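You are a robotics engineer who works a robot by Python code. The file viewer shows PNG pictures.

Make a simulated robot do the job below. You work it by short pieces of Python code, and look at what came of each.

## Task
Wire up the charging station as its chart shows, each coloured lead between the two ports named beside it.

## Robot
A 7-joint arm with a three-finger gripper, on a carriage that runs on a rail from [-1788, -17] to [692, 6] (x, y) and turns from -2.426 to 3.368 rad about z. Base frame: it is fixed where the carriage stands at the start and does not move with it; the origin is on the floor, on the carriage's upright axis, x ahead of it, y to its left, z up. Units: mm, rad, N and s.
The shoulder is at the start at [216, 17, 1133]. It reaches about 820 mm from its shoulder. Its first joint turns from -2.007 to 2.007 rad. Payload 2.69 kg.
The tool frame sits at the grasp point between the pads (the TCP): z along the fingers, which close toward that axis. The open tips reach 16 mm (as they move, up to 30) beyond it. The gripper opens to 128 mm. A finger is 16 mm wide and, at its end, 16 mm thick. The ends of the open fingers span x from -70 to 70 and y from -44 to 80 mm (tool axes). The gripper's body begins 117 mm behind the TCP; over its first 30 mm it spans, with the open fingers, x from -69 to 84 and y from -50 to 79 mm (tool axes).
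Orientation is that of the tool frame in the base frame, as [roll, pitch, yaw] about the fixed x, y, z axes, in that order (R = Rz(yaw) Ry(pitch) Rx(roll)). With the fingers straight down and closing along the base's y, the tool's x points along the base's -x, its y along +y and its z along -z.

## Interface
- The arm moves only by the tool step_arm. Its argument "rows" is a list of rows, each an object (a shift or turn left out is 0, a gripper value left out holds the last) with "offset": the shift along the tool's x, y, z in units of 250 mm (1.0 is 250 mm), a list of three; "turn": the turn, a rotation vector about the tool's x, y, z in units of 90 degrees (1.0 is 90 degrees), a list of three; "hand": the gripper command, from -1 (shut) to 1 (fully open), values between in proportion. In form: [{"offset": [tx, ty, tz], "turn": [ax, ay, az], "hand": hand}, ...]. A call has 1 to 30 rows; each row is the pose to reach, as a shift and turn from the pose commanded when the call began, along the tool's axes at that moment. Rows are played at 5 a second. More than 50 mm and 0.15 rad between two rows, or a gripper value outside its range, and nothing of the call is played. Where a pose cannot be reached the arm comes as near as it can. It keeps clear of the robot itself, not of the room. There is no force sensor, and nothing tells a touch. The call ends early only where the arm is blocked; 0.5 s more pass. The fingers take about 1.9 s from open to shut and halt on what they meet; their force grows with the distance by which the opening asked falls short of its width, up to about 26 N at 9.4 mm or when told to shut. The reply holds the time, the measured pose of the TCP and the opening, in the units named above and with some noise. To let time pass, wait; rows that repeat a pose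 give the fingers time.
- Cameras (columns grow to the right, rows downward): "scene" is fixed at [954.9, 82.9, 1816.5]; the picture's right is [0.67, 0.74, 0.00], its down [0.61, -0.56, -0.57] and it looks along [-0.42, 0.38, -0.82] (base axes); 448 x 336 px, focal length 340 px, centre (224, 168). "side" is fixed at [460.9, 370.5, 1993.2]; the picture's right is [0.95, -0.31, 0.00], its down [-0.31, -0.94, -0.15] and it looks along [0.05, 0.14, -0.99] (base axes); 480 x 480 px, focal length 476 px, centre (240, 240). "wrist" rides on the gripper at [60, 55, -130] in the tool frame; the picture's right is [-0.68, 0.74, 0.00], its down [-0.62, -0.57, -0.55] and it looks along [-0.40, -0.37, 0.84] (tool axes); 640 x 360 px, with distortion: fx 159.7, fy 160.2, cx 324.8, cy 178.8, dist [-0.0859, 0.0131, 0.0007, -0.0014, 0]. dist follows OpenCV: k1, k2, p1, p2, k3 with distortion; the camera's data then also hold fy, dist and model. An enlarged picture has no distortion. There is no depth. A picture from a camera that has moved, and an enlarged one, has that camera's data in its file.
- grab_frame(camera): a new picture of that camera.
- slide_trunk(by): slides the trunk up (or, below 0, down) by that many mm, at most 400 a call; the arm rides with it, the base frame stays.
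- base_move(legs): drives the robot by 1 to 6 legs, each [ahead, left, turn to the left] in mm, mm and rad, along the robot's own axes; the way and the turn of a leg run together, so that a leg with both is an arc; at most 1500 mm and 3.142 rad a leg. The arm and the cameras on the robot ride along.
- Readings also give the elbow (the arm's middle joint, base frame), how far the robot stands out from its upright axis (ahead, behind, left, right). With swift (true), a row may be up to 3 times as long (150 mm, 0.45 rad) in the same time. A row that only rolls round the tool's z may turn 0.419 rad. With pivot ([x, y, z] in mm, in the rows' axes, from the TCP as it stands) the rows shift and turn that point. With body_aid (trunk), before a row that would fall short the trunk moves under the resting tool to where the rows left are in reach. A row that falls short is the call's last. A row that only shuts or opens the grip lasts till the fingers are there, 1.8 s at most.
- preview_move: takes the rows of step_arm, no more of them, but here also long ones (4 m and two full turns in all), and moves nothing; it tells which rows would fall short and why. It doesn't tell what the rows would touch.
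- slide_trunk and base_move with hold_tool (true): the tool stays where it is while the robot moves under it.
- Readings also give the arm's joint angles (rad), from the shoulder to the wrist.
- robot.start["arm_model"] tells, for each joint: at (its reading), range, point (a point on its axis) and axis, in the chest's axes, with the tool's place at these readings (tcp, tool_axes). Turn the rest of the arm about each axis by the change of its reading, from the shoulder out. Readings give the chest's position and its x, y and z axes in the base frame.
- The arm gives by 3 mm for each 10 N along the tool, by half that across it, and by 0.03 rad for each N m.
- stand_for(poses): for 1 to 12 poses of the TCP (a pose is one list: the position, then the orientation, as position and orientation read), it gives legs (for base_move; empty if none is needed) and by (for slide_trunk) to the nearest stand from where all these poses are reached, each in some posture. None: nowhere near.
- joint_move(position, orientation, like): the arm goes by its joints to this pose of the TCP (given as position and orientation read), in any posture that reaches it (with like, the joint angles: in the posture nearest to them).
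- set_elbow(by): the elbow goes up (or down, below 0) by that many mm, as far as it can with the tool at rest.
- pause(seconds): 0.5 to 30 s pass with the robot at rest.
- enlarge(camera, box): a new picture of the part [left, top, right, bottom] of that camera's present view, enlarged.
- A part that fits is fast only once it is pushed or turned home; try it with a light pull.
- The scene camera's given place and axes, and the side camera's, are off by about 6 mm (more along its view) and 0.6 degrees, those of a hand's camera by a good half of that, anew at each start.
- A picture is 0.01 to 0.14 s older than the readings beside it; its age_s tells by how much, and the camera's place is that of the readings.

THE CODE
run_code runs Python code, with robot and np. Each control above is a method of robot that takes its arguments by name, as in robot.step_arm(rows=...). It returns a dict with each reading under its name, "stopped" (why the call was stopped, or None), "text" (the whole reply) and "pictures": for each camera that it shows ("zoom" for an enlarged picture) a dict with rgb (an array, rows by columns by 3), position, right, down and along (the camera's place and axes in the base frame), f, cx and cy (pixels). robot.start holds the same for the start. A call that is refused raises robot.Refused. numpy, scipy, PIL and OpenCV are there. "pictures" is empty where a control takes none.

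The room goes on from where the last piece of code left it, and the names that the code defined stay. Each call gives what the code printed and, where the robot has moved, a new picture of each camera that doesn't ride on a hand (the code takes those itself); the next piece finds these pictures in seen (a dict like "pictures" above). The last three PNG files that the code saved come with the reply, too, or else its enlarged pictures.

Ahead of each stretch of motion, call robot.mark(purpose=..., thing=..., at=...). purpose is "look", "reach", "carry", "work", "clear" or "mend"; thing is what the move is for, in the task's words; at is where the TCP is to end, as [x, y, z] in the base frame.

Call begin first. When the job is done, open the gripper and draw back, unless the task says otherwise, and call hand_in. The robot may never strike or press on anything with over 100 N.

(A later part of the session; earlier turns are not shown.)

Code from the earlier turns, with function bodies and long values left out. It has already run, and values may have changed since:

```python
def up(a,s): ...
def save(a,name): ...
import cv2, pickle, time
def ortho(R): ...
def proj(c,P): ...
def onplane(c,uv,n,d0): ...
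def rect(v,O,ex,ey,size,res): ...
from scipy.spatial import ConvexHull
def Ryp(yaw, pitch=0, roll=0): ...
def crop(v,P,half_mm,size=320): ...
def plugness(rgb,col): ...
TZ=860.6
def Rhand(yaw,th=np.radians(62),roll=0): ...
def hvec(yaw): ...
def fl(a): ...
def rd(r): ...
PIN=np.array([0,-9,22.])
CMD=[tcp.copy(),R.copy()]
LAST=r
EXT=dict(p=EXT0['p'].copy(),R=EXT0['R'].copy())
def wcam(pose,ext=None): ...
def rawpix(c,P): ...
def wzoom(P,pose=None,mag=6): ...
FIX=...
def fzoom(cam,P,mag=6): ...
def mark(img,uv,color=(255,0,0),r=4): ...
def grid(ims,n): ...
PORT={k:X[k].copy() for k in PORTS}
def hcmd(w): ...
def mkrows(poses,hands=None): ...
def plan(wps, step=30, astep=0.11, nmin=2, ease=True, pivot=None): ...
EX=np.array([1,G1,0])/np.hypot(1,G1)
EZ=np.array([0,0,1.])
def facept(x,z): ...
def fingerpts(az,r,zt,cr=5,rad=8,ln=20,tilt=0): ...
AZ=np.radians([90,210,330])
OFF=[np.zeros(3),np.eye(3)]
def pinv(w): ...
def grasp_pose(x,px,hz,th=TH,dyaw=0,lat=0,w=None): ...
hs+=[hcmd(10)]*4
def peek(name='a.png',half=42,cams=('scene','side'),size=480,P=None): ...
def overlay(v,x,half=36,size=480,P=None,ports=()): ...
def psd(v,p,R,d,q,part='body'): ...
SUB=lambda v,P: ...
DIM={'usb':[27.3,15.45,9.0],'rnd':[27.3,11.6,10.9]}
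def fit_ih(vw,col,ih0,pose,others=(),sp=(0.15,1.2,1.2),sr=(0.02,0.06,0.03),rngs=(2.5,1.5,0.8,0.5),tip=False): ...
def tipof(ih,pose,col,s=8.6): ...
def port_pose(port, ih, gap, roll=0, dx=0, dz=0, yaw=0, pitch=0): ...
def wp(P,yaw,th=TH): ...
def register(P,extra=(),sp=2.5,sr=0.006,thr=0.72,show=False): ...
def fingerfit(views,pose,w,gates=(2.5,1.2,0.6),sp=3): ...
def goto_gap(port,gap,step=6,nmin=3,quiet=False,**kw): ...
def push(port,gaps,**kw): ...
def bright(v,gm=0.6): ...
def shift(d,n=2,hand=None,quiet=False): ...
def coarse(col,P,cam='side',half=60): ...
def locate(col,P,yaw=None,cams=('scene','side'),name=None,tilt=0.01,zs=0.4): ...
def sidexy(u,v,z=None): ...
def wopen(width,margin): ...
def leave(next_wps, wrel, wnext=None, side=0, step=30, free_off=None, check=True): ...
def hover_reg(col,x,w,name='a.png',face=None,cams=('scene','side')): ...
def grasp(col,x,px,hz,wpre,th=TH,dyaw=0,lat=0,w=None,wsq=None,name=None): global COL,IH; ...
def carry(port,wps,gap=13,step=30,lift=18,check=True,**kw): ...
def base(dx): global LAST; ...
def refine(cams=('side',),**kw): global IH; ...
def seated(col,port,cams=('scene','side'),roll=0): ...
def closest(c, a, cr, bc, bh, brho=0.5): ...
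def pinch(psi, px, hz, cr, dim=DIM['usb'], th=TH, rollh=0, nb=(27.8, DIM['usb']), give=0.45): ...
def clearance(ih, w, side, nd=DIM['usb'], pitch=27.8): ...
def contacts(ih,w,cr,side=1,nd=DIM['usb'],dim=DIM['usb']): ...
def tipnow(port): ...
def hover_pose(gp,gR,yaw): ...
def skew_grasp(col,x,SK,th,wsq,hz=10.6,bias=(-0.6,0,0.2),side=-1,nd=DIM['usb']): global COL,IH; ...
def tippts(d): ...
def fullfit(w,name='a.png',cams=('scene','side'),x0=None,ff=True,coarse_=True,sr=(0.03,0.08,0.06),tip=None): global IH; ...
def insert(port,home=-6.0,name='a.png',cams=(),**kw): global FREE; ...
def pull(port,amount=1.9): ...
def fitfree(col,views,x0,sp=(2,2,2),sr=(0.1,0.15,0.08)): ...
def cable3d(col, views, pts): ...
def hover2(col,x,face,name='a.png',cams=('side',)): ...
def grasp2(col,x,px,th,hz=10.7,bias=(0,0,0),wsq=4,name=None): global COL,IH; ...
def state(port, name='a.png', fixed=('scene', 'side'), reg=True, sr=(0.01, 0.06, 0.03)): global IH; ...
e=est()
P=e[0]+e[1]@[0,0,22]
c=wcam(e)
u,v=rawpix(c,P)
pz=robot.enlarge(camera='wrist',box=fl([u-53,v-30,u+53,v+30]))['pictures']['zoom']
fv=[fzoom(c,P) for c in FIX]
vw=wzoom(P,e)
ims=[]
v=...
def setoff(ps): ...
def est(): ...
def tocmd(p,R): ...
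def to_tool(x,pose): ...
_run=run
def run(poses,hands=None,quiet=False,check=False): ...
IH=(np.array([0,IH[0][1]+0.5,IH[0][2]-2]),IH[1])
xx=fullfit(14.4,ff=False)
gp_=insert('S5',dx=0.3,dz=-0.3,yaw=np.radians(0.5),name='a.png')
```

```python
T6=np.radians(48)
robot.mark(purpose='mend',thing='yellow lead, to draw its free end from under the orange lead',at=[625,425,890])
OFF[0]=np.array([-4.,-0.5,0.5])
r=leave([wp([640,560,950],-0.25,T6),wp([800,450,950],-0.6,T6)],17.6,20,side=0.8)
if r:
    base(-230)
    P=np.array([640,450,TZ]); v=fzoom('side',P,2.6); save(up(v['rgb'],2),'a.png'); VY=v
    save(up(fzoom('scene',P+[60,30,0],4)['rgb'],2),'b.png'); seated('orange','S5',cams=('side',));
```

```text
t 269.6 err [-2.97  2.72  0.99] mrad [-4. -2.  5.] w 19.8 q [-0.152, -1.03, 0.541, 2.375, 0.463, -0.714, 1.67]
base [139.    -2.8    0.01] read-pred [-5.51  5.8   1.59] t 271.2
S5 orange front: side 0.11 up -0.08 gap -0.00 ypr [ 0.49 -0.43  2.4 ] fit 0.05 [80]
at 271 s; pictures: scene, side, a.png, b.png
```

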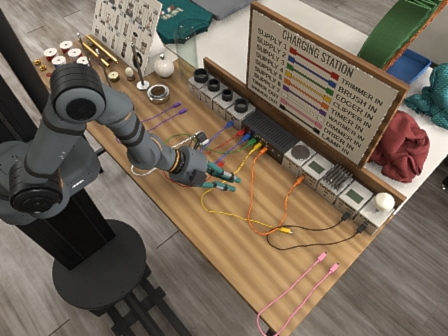

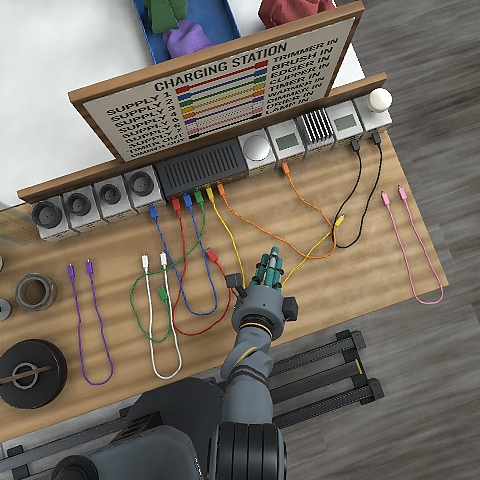

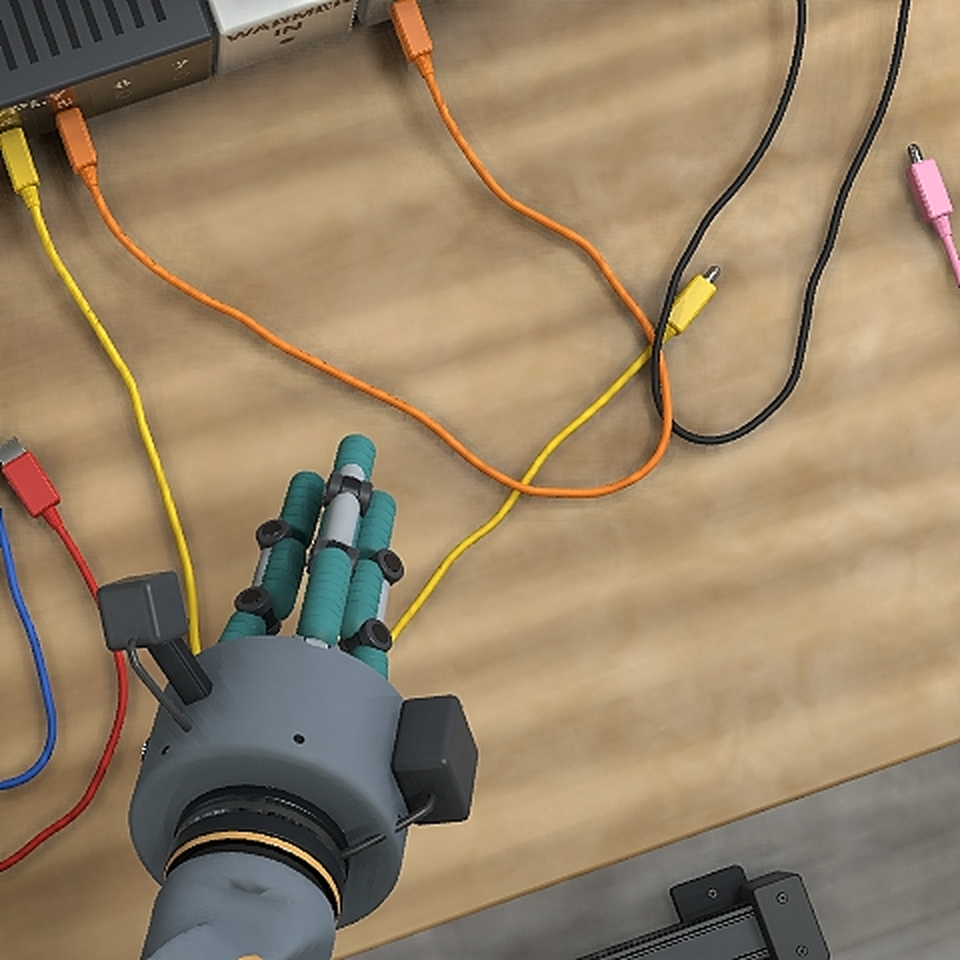

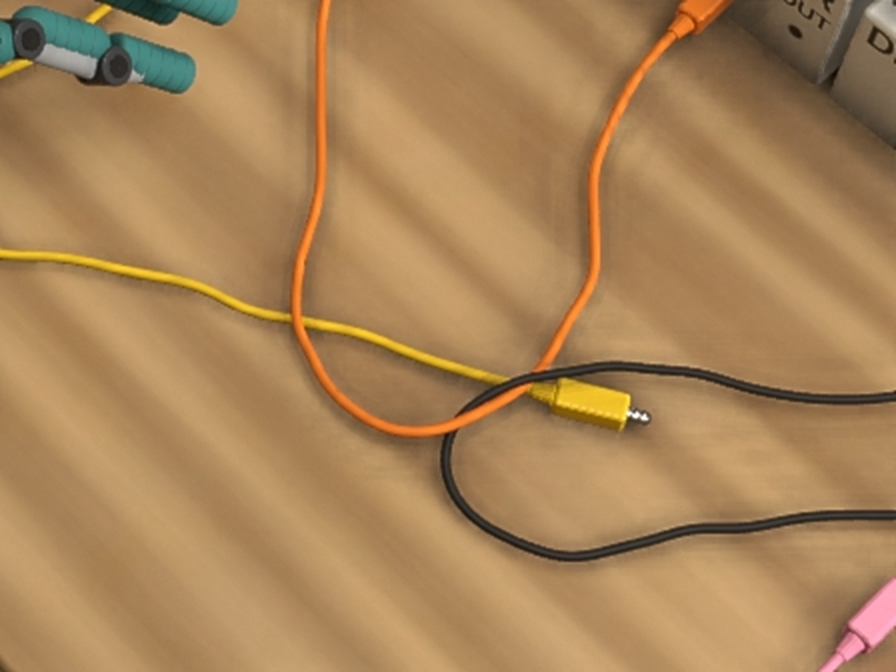

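```python
def cordline(col,P,half=14,z=2.0):
    v=fzoom('side',np.array([P[0],P[1],TZ+z])); res=0.25
    A=rect(v,[P[0]-half,P[1]+half,TZ+z],[1,0,0],[0,-1,0],(2*half,2*half),res); j,i=np.nonzero(plugness(A,col)>0.6)
    xy=np.c_[P[0]-half+(i+.5)*res,P[1]+half-(j+.5)*res]; xy=xy[np.linalg.norm(xy-P[:2],axis=1)<half]; c=xy.mean(0); u=np.linalg.svd(xy-c,full_matrices=False)[2][0]
    if u[1]<0: u=-u
    return c,np.arctan2(-u[0],u[1])
P=onplane(VY,(478/2,537/2),[0,0,1],TZ+2); print(P,onplane(VY,(522/2,487/2),[0,0,1],TZ+4))
c,yw=cordline('yellow',P,12); print(c,np.degrees(yw))
P2=onplane(VY,(440/2,575/2),[0,0,1],TZ+2); c2,yw2=cordline('yellow',P2,12); print(c2,np.degrees(yw2))
xc=np.r_[c,TZ+2,yw,0,0,0,0,0]
gp,gR=grasp_pose(xc,-4,11.0,T6,w=0.5)
OFF[0]=np.array([-6.,2,1.])
ps=plan([tocmd(gp+EZ*22-hvec(yw)*6,gR)],step=20)
CM=[CMD[0].copy(),CMD[1].copy()]
R2=Rhand(-0.75,T6); test=ps+[tocmd(gp,gR),tocmd(gp+[-35,-35,0],gR),tocmd(np.array([570,350,TZ+11])-R2@pinv(0.5),R2),tocmd(np.array([545,300,TZ+11])-R2@pinv(0.5),R2)]
print(robot.preview_move(rows=mkrows(test))['text'])
```

```text
[630.11 425.37 862.6 ] [656.56 440.65 864.6 ]
[629.87 426.08] -70.50032901257505
[607.55 414.78] -55.04447414876114
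every row is in reach
at 271 s; pictures: scene, side, 583_zoom.png, 584_zoom.png
```

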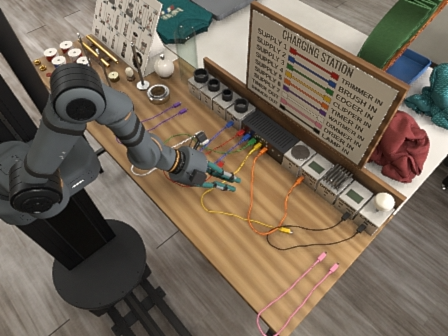

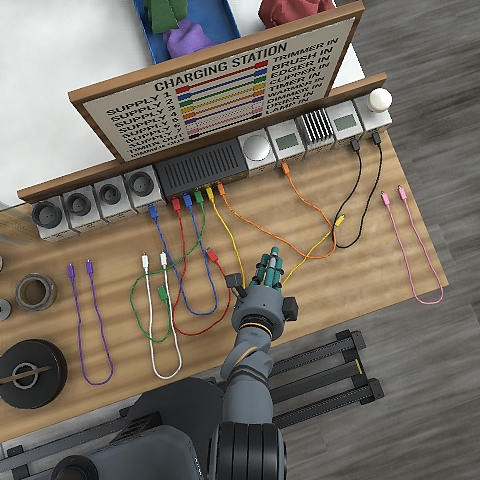

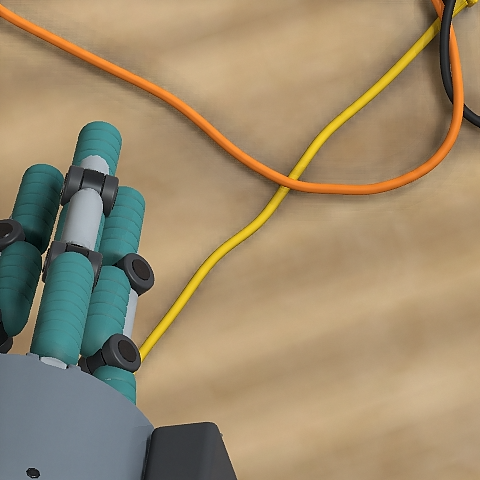

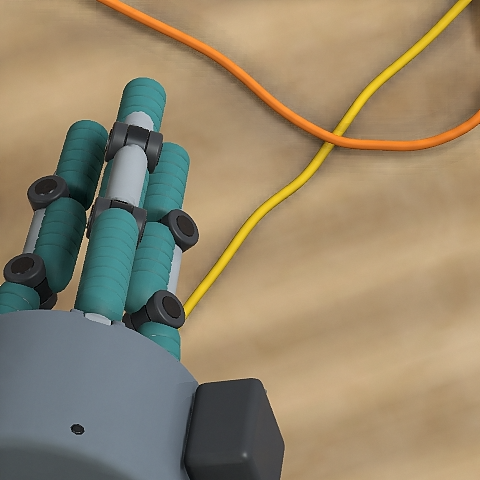

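```python
T6=np.radians(42); xc[3]=np.radians(-63)
gp,gR=grasp_pose(xc,-3,10.9,T6,w=0.5)
run(plan([tocmd(gp+EZ*20-hvec(xc[3])*5,gR)],step=20),None,check=True); time.sleep(0.4)
register(facept(640,886),sp=4,sr=0.01); e=est(); fv=[fzoom(c_,e[0]+e[1]@PIN) for c_ in FIX]; y,m=fingerfit(fv,e,LAST['grip_width'],sp=1.5); print(y,m); setoff([e[0]+y,e[1]])
ps=plan([tocmd(gp+EZ*2.0,gR)],step=7); hs=[hcmd(12)]*len(ps)
r=run(ps+[tocmd(gp,gR)]*2,hs+[-1,-1]); time.sleep(0.3)
peek(half=30,size=420);
```

```text
preview: every row is in reach
t 273.1 err [-1.18  4.12 -0.54] mrad [-6. -6.  4.] w 19.8 q [-0.382, -0.798, 0.735, 2.229, 1.07, -0.707, 1.534]
Traceback (most recent call last):
  File "code84", line 5, in <module>
    register(facept(640,886),sp=4,sr=0.01); e=est(); fv=[fzoom(c_,e[0]+e[1]@PIN) for c_ in FIX]; y,m=fingerfit(fv,e,LAST['grip_width'],sp=1.5); print(y,m); setoff([e[0]+y,e[1]])
    ~~~~~~~~^^^^^^^^^^^^^^^^^^^^^^^^^^^^^^
  File "code28", line 18, in register
    e,er,sd=solvepose(est(),ob,sp,sr)
            ~~~~~~~~~^^^^^^^^^^^^^^^^
  File "code21", line 45, in solvepose
    s=least_squares(res,np.zeros(6),loss='soft_l1',f_scale=2)
  File "code21", line 44, in res
    c=wcam(un(z),ext); q=(Pw-c['C'])@c['R'].T; return np.r_[z,(np.cross(q,D)/so).ravel()]
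                          ~~^~~~~~~
ValueError: operands could not be broadcast together with shapes (0,) (3,)
at 273 s; pictures: scene, side, 589_zoom.png, 590_zoom.png
```

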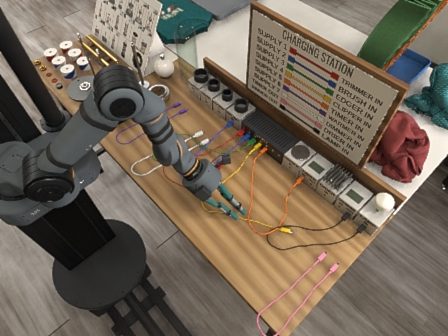

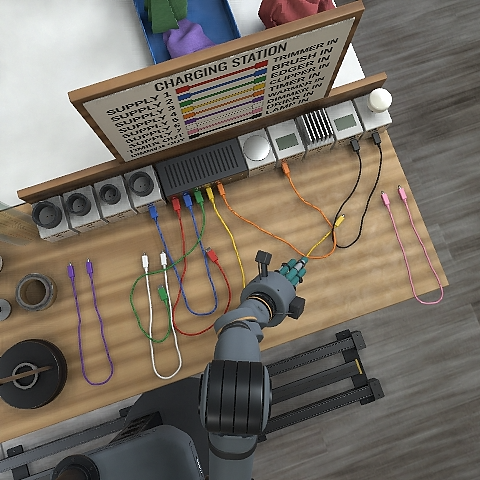

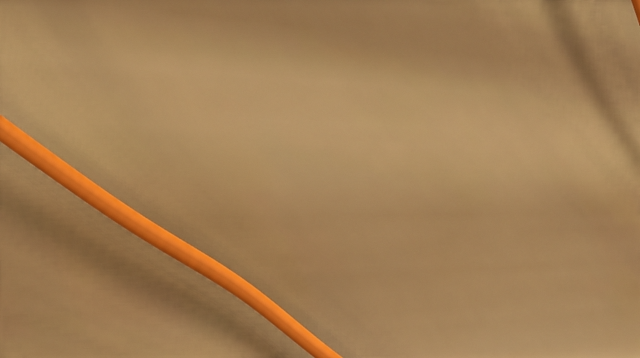

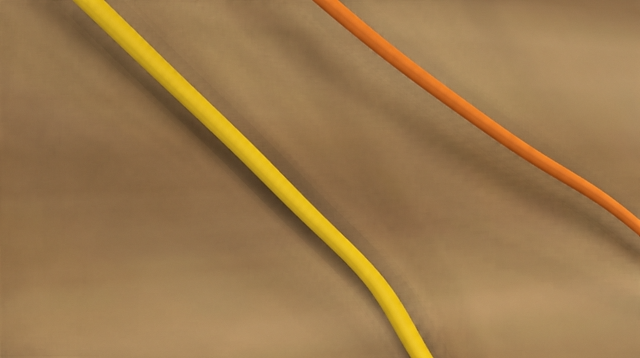

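```python
OFF[0]=np.array([-2.5,3,0.]); e=est(); fv=[fzoom(c_,e[0]+e[1]@PIN) for c_ in FIX]; y,m=fingerfit(fv,e,LAST['grip_width'],gates=(5,3,1.2,0.6),sp=4); print(y,m); setoff([e[0]+y,e[1]]); print(OFF[0])
if min(m)>50:
    ps=plan([tocmd(gp+EZ*2.0,gR)],step=7); hs=[hcmd(12)]*len(ps)
    r=run(ps+[tocmd(gp,gR)]*2,hs+[-1,-1]); time.sleep(0.3)
    peek(half=30,size=420)
```

```text
[-0.54  0.6   1.4 ] [131, 153]
[-3.04  3.6   1.4 ]
t 274.6 err [-0.87  4.25  1.67] mrad [ -5. -10.   4.] w 2.5 q [-0.363, -0.82, 0.806, 2.199, 1.04, -0.74, 1.599]
at 275 s; pictures: scene, side, a.png
```

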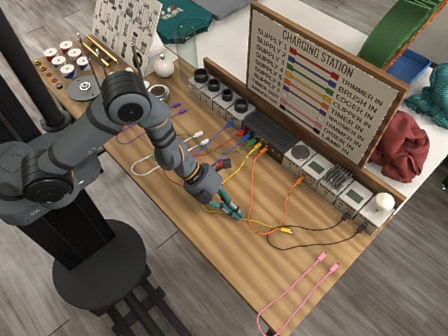

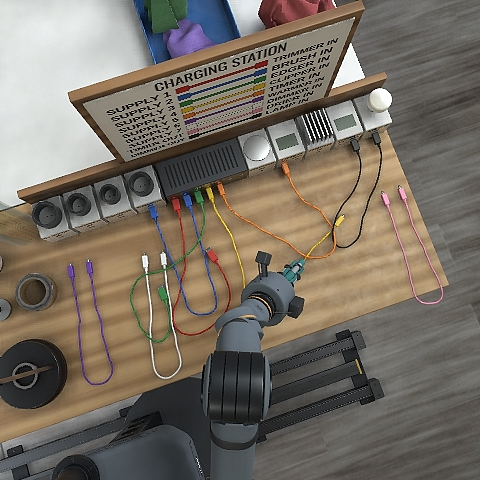

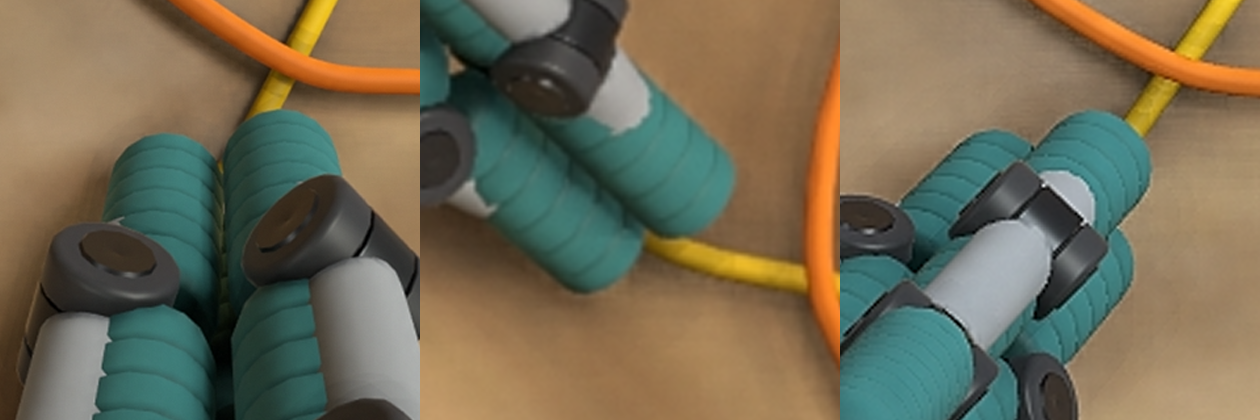

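```python
def cordpose(x,y,yaw,hz=11.1): R=Rhand(yaw,T6); return tocmd(np.array([x,y,TZ+hz])-R@pinv(0.5),R)
robot.mark(purpose='mend',thing='yellow lead, to draw its free end from under the orange lead',at=[400,285,888])
run(plan([cordpose(590,398,-1.02),cordpose(555,345,-0.85)],step=14),check=True)
P=np.array([650,430,TZ]); save(grid([up(fzoom('side',P,3.5)['rgb'],1.2),up(fzoom('scene',P,3.5)['rgb'],1.5)],2),'a.png')
```

```text
preview: every row is in reach
t 277.0 err [-0.74  2.98  1.47] mrad [-8. -9.  4.] w 2.5 q [0.131, -1.456, 0.763, 2.466, 0.82, -0.935, 1.874]
at 277 s; pictures: scene, side, a.png
```

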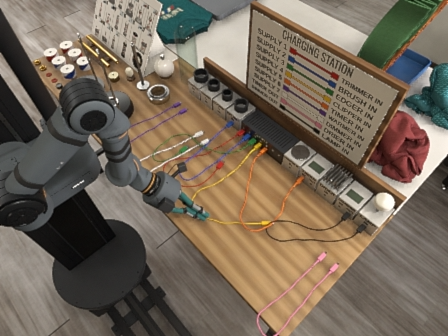

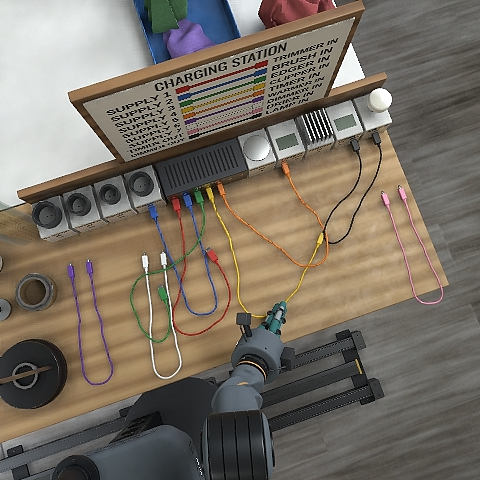

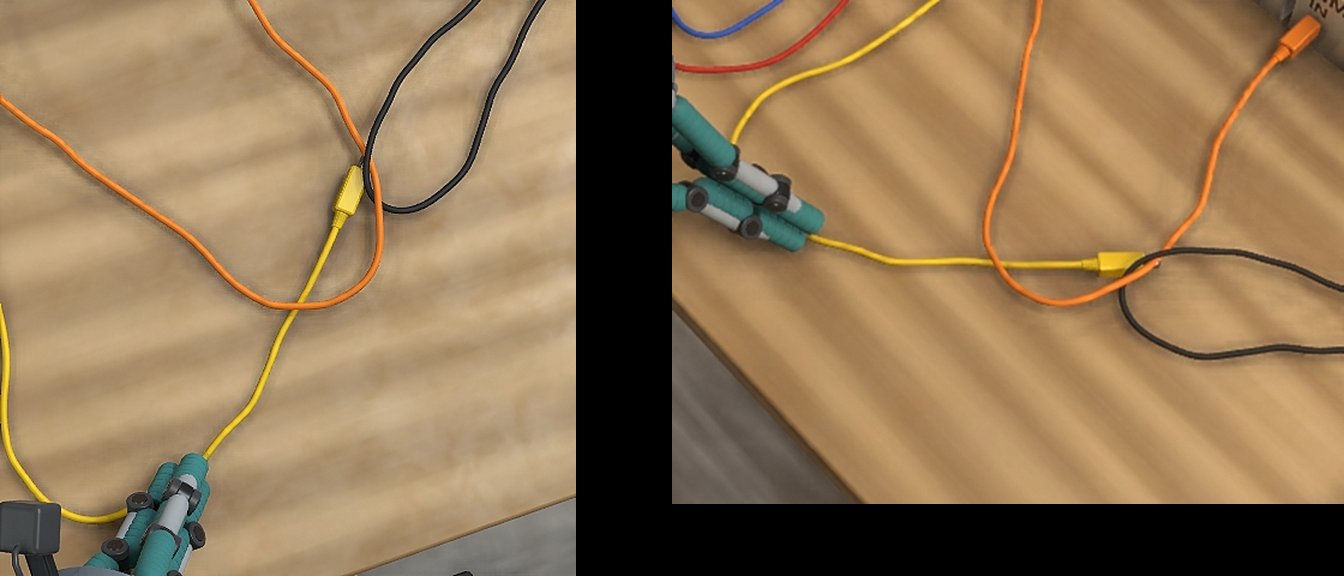

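```python
ps=plan([cordpose(540,296,-0.95,10.6)],step=14)
t=robot.preview_move(rows=mkrows(ps))['text']; print(t)
if 'every row' in t:
    run(ps); base(-140)
P=np.array([560,390,TZ]); save(grid([up(fzoom('side',P,2.6)['rgb'],1.4),up(fzoom('scene',P,2.6)['rgb'],1.7)],2),'a.png')
```

```text
every row is in reach
t 278.7 err [-1.84  3.3   1.57] mrad [ 0. -8.  6.] w 2.5 q [0.209, -1.623, 0.766, 2.576, 0.948, -1.033, 2.032]
base [-4.1  -0.2   0.01] read-pred [0.82 0.48 2.37] t 280.2
at 280 s; pictures: scene, side, a.png
```

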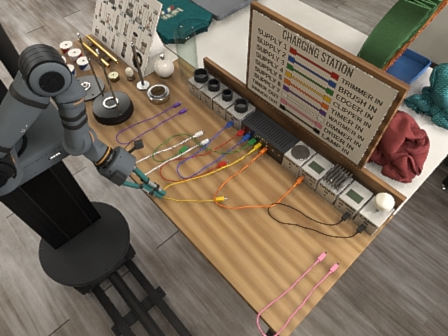

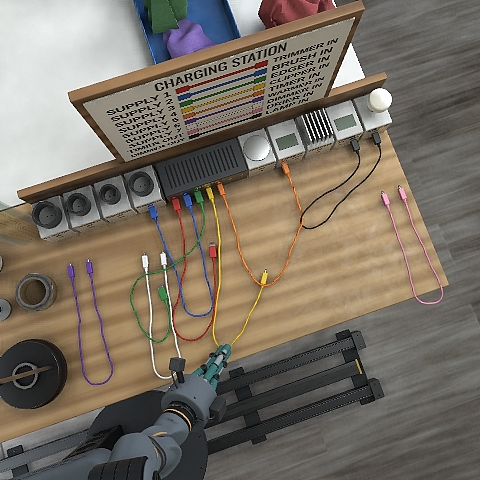

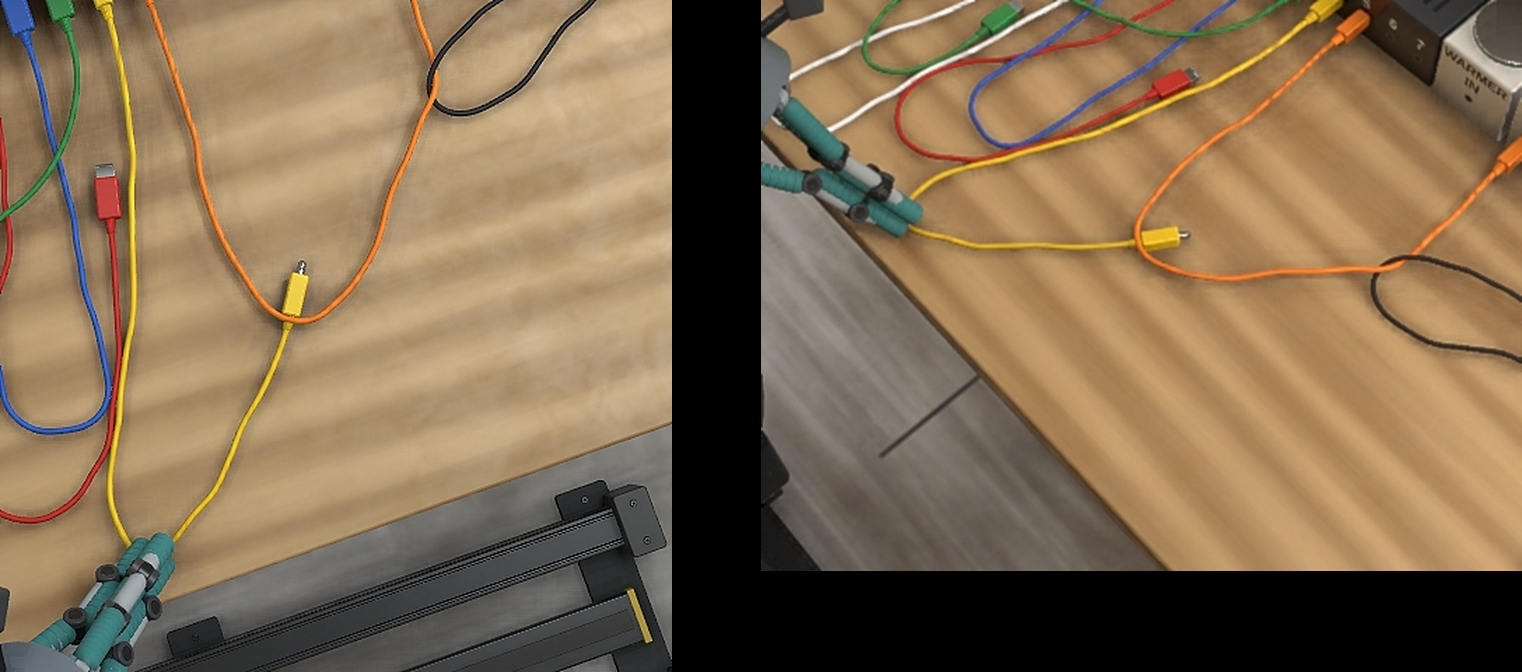

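```python
base(-45)
P=np.array([480,410,TZ]); save(grid([up(fzoom('side',P,2.8)['rgb'],1.4),up(fzoom('scene',P,3.2)['rgb'],1.7)],2),'a.png')
```

```text
base [-55.6   1.    0. ] read-pred [ 8.04 -0.67  1.28] t 281.4
at 281 s; pictures: scene, side, a.png
```

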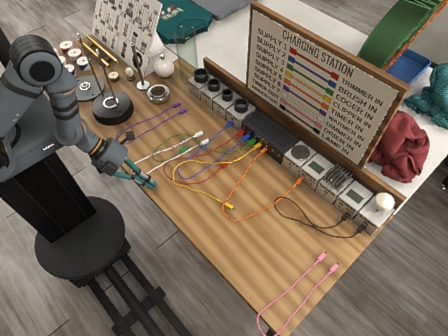

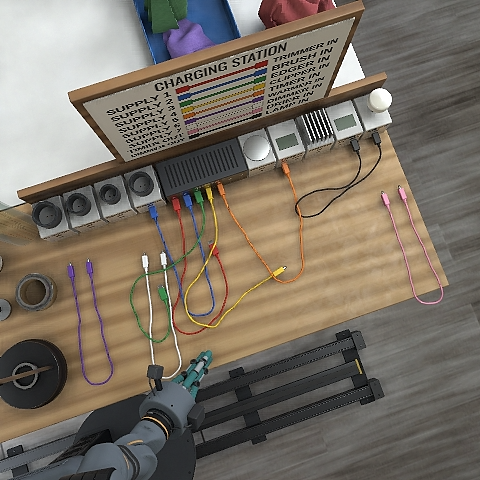

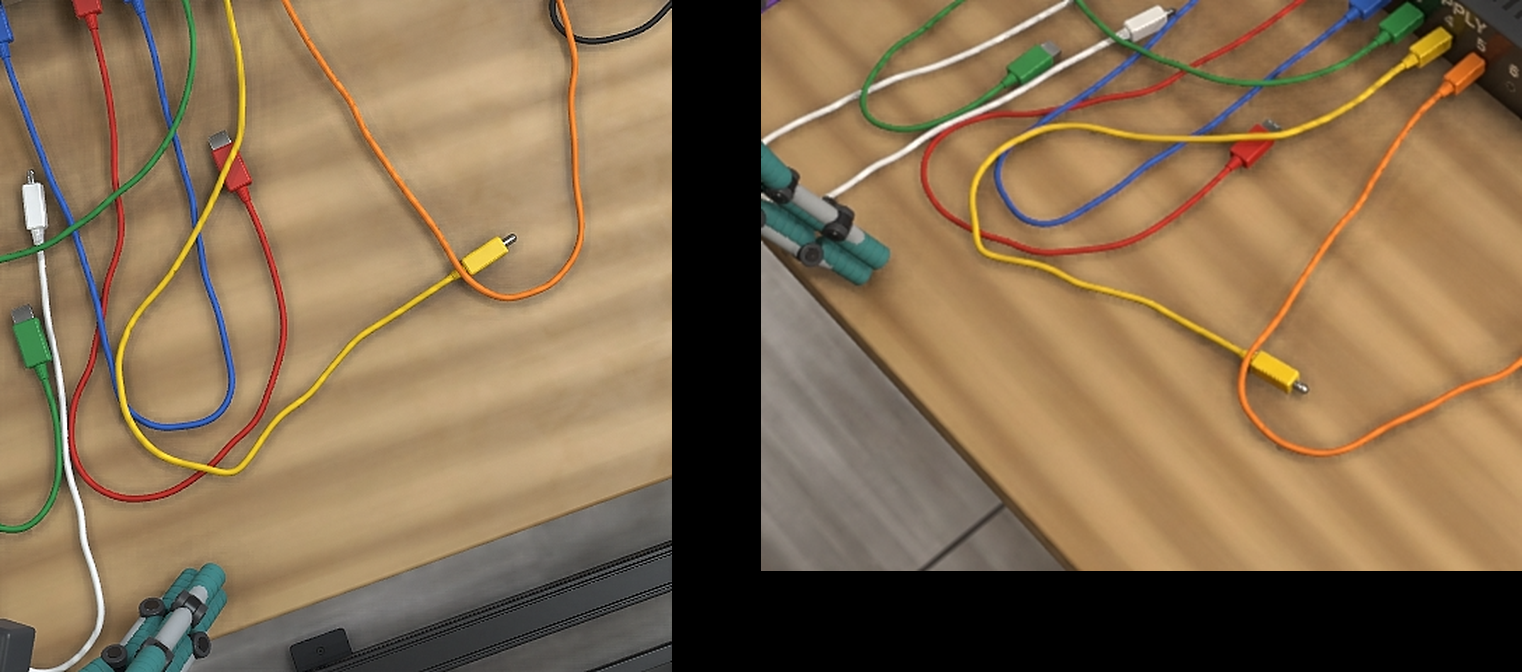

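```python
for col,k in [('yellow','S4'),('orange','S5'),('orange','TIMERIN'),('black','DIMOUT'),('black','LAMP')]: seated(col,k)
xy=locate('yellow',sidexy(279,272),tilt=0.05,zs=1)
P=xy[:3]-hvec(xy[3])*22
vs=[fzoom(c,P) for c in FIX]; save(grid([overlay(v,xy,45,600,P=P) for v in vs],2),'a.png')
for s in (28,34,42):
    Q=xy[:3]-hvec(xy[3])*s; c,yw=cordline('yellow',Q,5,4); print(s,c,np.degrees(yw),cable3d('yellow',vs[::-1],[np.r_[c,TZ+4]]))
```

```text
S4 yellow front: side -0.27 up -0.70 gap 0.21 ypr [-4.55 -0.3  -2.87] fit 0.06 [51, 84]
S5 orange front: side 0.13 up -0.82 gap -0.11 ypr [0.59 0.15 2.03] fit 0.07 [42, 79]
TIMERIN orange front: side 0.13 up -0.35 gap -0.04 ypr [0.46 1.24 0.63] fit 0.07 [90, 91]
DIMOUT black front: side -0.21 up 0.26 gap 0.16 ypr [ 0.01 -0.26  3.48] fit 0.07 [75, 67]
LAMP black front: side -0.11 up 0.17 gap 0.36 ypr [-1.66  0.2   0.86] fit 0.06 [83, 69]
yellow at [579.72 427.33 866.11] ypr [-75.62  -0.36   1.1 ] fit 0.06 [83, 87]
28 [552.67 420.21] -74.21701263894033 [(array([553., 420.]), (np.float64(1.0), np.float64(11.0)))]
34 [546.82 418.65] -75.51952315311699 [(array([547., 419.]), (np.float64(1.0), np.float64(11.5)))]
42 [539.07 416.63] -75.35301876792327 [(array([539., 417.]), (np.float64(1.0), np.float64(10.5)))]
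at 281 s; pictures: a.png
```

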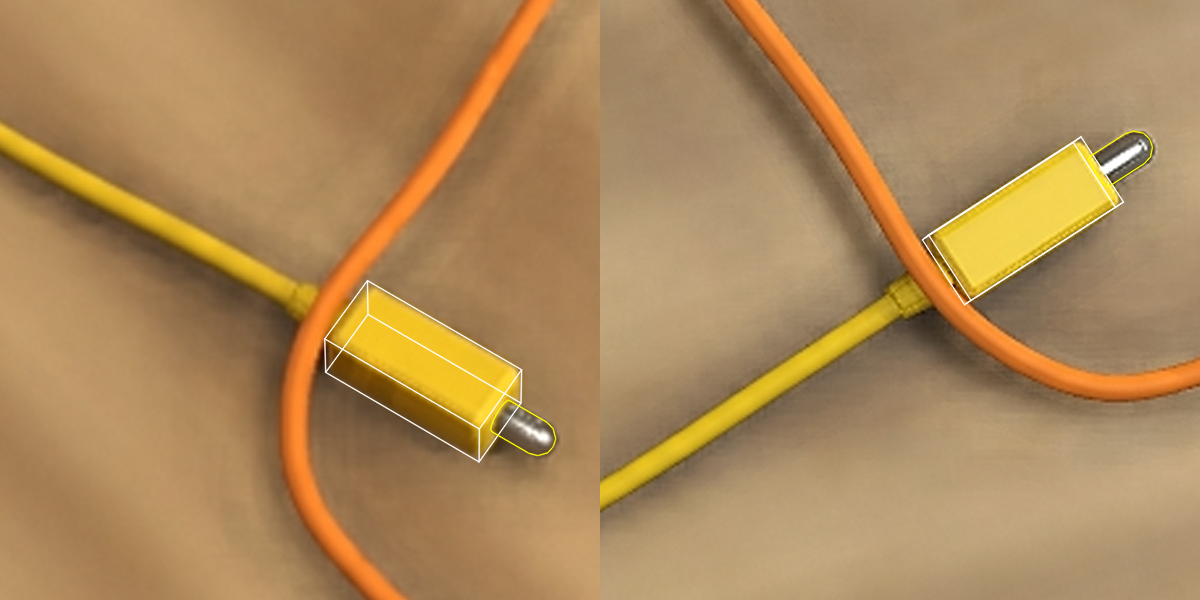

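```python
xc=np.r_[xy[:2],TZ+5,xy[3],0,0,0,0,0]
gp,gR=grasp_pose(xc,-36.5,11.6,T6,w=3)
robot.mark(purpose='mend',thing='yellow lead, to draw its free end from under the orange lead',at=fl(gp))
OFF[0]=rd(LAST)[0]-CMD[0]+[-1.5,-0.5,0]; OFF[1]=ortho(rd(LAST)[1]@CMD[1].T)
p,R=CMD[0].copy(),CMD[1].copy()
ps=plan([(p+[8,5,25],R),tocmd(gp+[-70,-40,45],gR),tocmd(gp+EZ*20-hvec(xc[3])*5,gR)],step=25)
run(ps,[hcmd(13)]*len(ps),check=True); time.sleep(0.4)
e=est(); fv=[fzoom(c_,e[0]+e[1]@PIN) for c_ in FIX]; y,m=fingerfit(fv,e,LAST['grip_width'],gates=(5,3,1.2,0.6),sp=4); print(y,m); setoff([e[0]+y,e[1]]); print(OFF[0])
if min(m)>50:
    ps=plan([tocmd(gp+EZ*1.4,gR)],step=7); hs=[None]*len(ps)
    r=run(ps+[tocmd(gp,gR)]*2,hs+[-1,-1]); time.sleep(0.3)
    peek(half=36,size=420)
```

```text
preview: every row is in reach
t 284.2 err [1.51 2.19 0.32] mrad [-6. -8.  8.] w 12.9 q [-0.23, -0.834, 0.869, 1.787, 1.611, -0.602, 0.956]
[-1.62  2.43  0.93] [112, 132]
[0.9  1.6  1.57]
t 285.8 err [ 3.15  1.18 -0.25] mrad [-3. -5.  8.] w 2.5 q [-0.199, -0.852, 0.939, 1.744, 1.552, -0.597, 1.011]
at 286 s; pictures: scene, side, a.png
```

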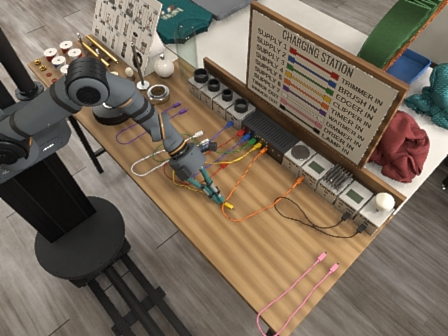

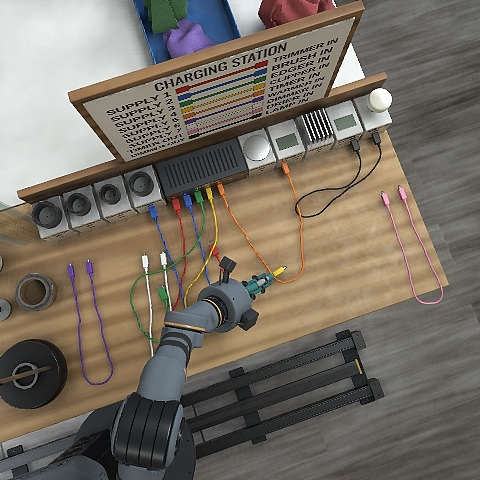

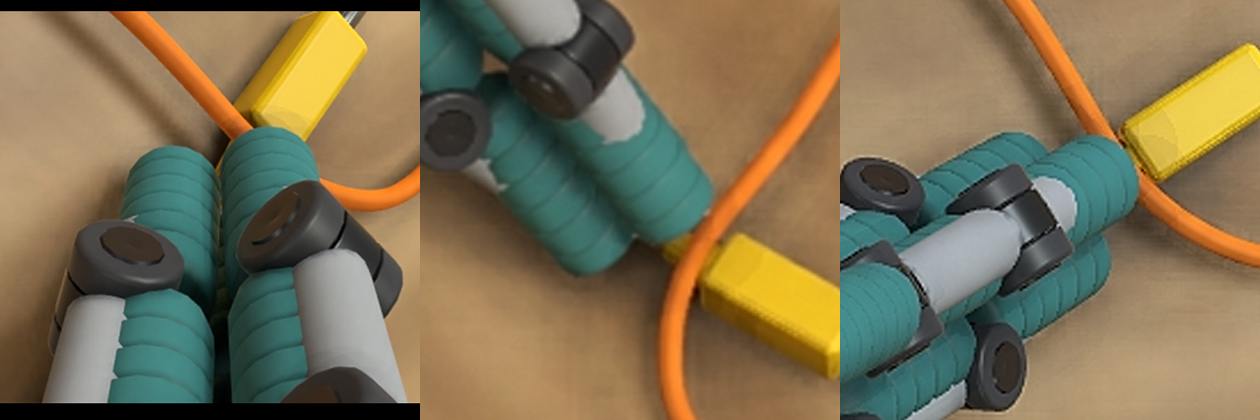

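```python
h=hvec(xc[3]); p,R=CMD[0].copy(),CMD[1].copy()
run(plan([(p-h*12+EZ*1,R),(p-h*32+EZ*5,R)],step=8)); time.sleep(0.3)
peek(half=55,size=460,P=est()[0]+est()[1]@PIN+h*30);
```

```text
t 287.8 err [ 3.35  1.63 -0.25] mrad [-1. -5.  8.] w 2.5 q [-0.168, -0.956, 0.892, 1.845, 1.55, -0.642, 1.115]
at 288 s; pictures: scene, side, a.png
```

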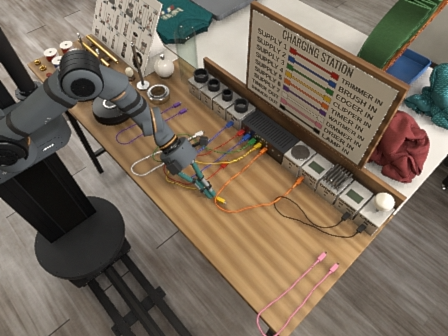

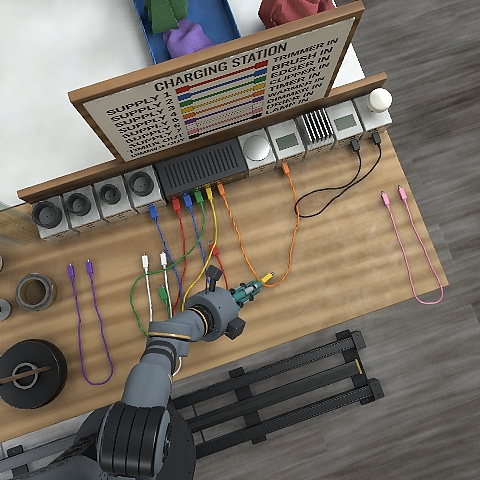

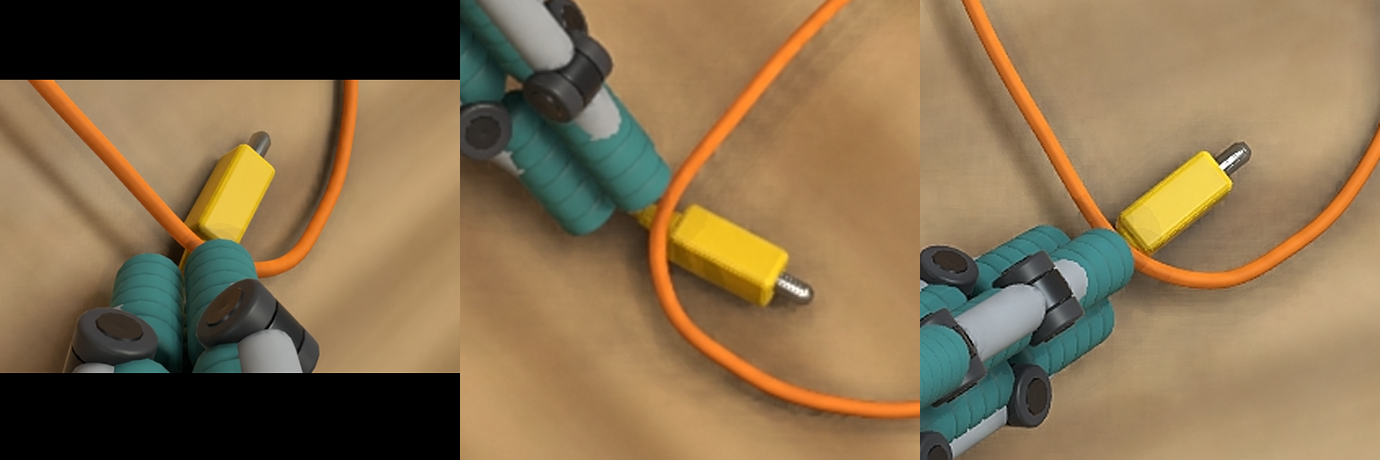

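```python
RIM=np.array([0,-4.6,30.])
def rimpose(x,y,hz,yaw,th): R=Rhand(yaw,np.radians(th)); return tocmd(np.array([x,y,TZ+hz])-R@RIM,R)
e=est(); print(e[0]+e[1]@RIM-[0,0,TZ])
ps=plan([rimpose(512,392,24,-1.2,27),rimpose(503,362,24,-1.05,24)],step=9,astep=0.07,pivot=RIM)
t=robot.preview_move(rows=mkrows(ps))['text']; print(t)
if 'every row' in t: run(ps); time.sleep(0.3); peek(half=60,size=460,P=est()[0]+est()[1]@RIM+[20,15,-10])
```

```text
[519.19 411.81  11.25]
every row is in reach
t 290.2 err [4.54 1.58 1.39] mrad [-0. -2.  5.] w 2.5 q [-0.471, -0.265, 0.641, 2.023, 2.253, -0.133, -0.41]
at 290 s; pictures: scene, side, a.png
```

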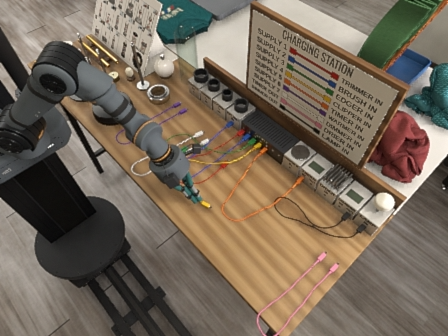

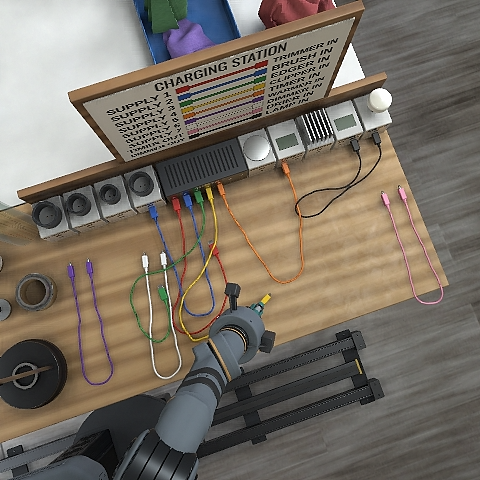

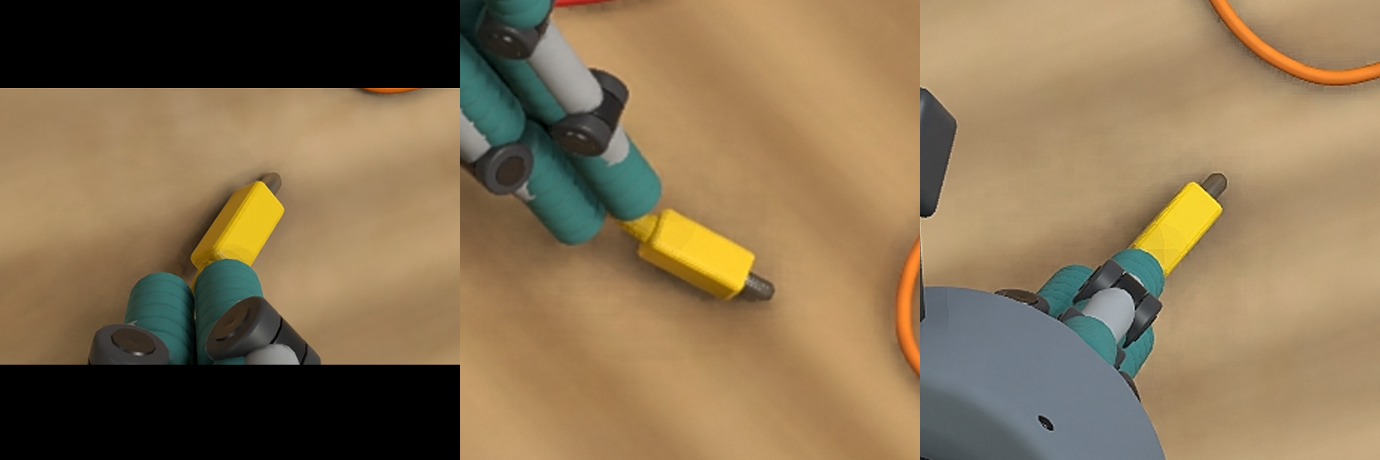

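```python
robot.mark(purpose='mend',thing='yellow lead, free end laid clear',at=[650,305,890])
ps=plan([rimpose(560,330,22,-1.2,36),rimpose(655,314,13,-1.3,42),rimpose(668,315,6.8,-1.3,42)],step=20,astep=0.08,pivot=RIM)
t=robot.preview_move(rows=mkrows(ps))['text']; print(t)
if 'every row' in t:
    p,R=ps[-1]; hs=[None]*len(ps)+[hcmd(14)]*3
    run(ps+[(p+EZ*0.8,R),(p+EZ*8,R),(p+EZ*30-EX*6,R)],hs)
    P=np.array([520,420,TZ]); save(grid([up(fzoom('side',P,2.2)['rgb'],1.4),up(fzoom('scene',P,2.6)['rgb'],1.7)],2),'a.png')
```

```text
every row is in reach
t 294.1 err [4.65 2.32 2.09] mrad [-3. -1. 10.] w 13.4 q [0.117, -0.853, 0.897, 1.623, 1.504, -0.361, 0.621]
at 294 s; pictures: scene, side, a.png
```

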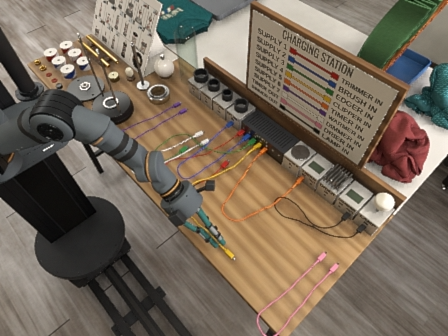

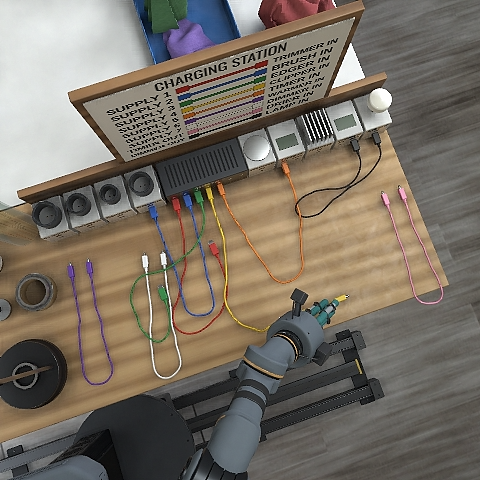

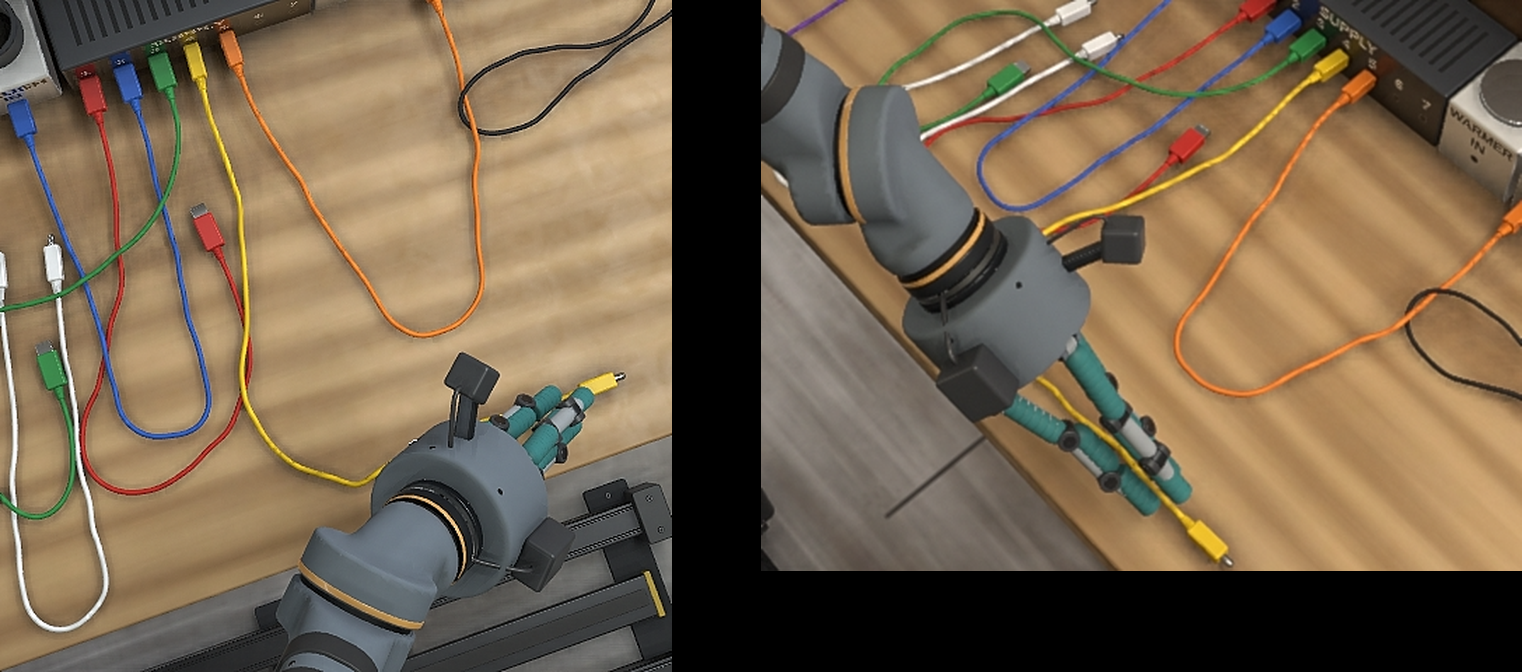

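```python
a=robot.grab_frame(camera='side'); b=robot.grab_frame(camera='scene'); c=robot.grab_frame(camera='wrist')
from PIL import Image
Image.fromarray(a['pictures']['side']['rgb']).resize((960,960),Image.LANCZOS).save('a.png')
Image.fromarray(b['pictures']['scene']['rgb']).resize((1120,840),Image.LANCZOS).save('b.png')
Image.fromarray(c['pictures']['wrist']['rgb']).resize((1280,720),Image.LANCZOS).save('c.png')
print(a['text'])
```

```text
taken
at 294 s; pictures: a.png, b.png, c.png
```

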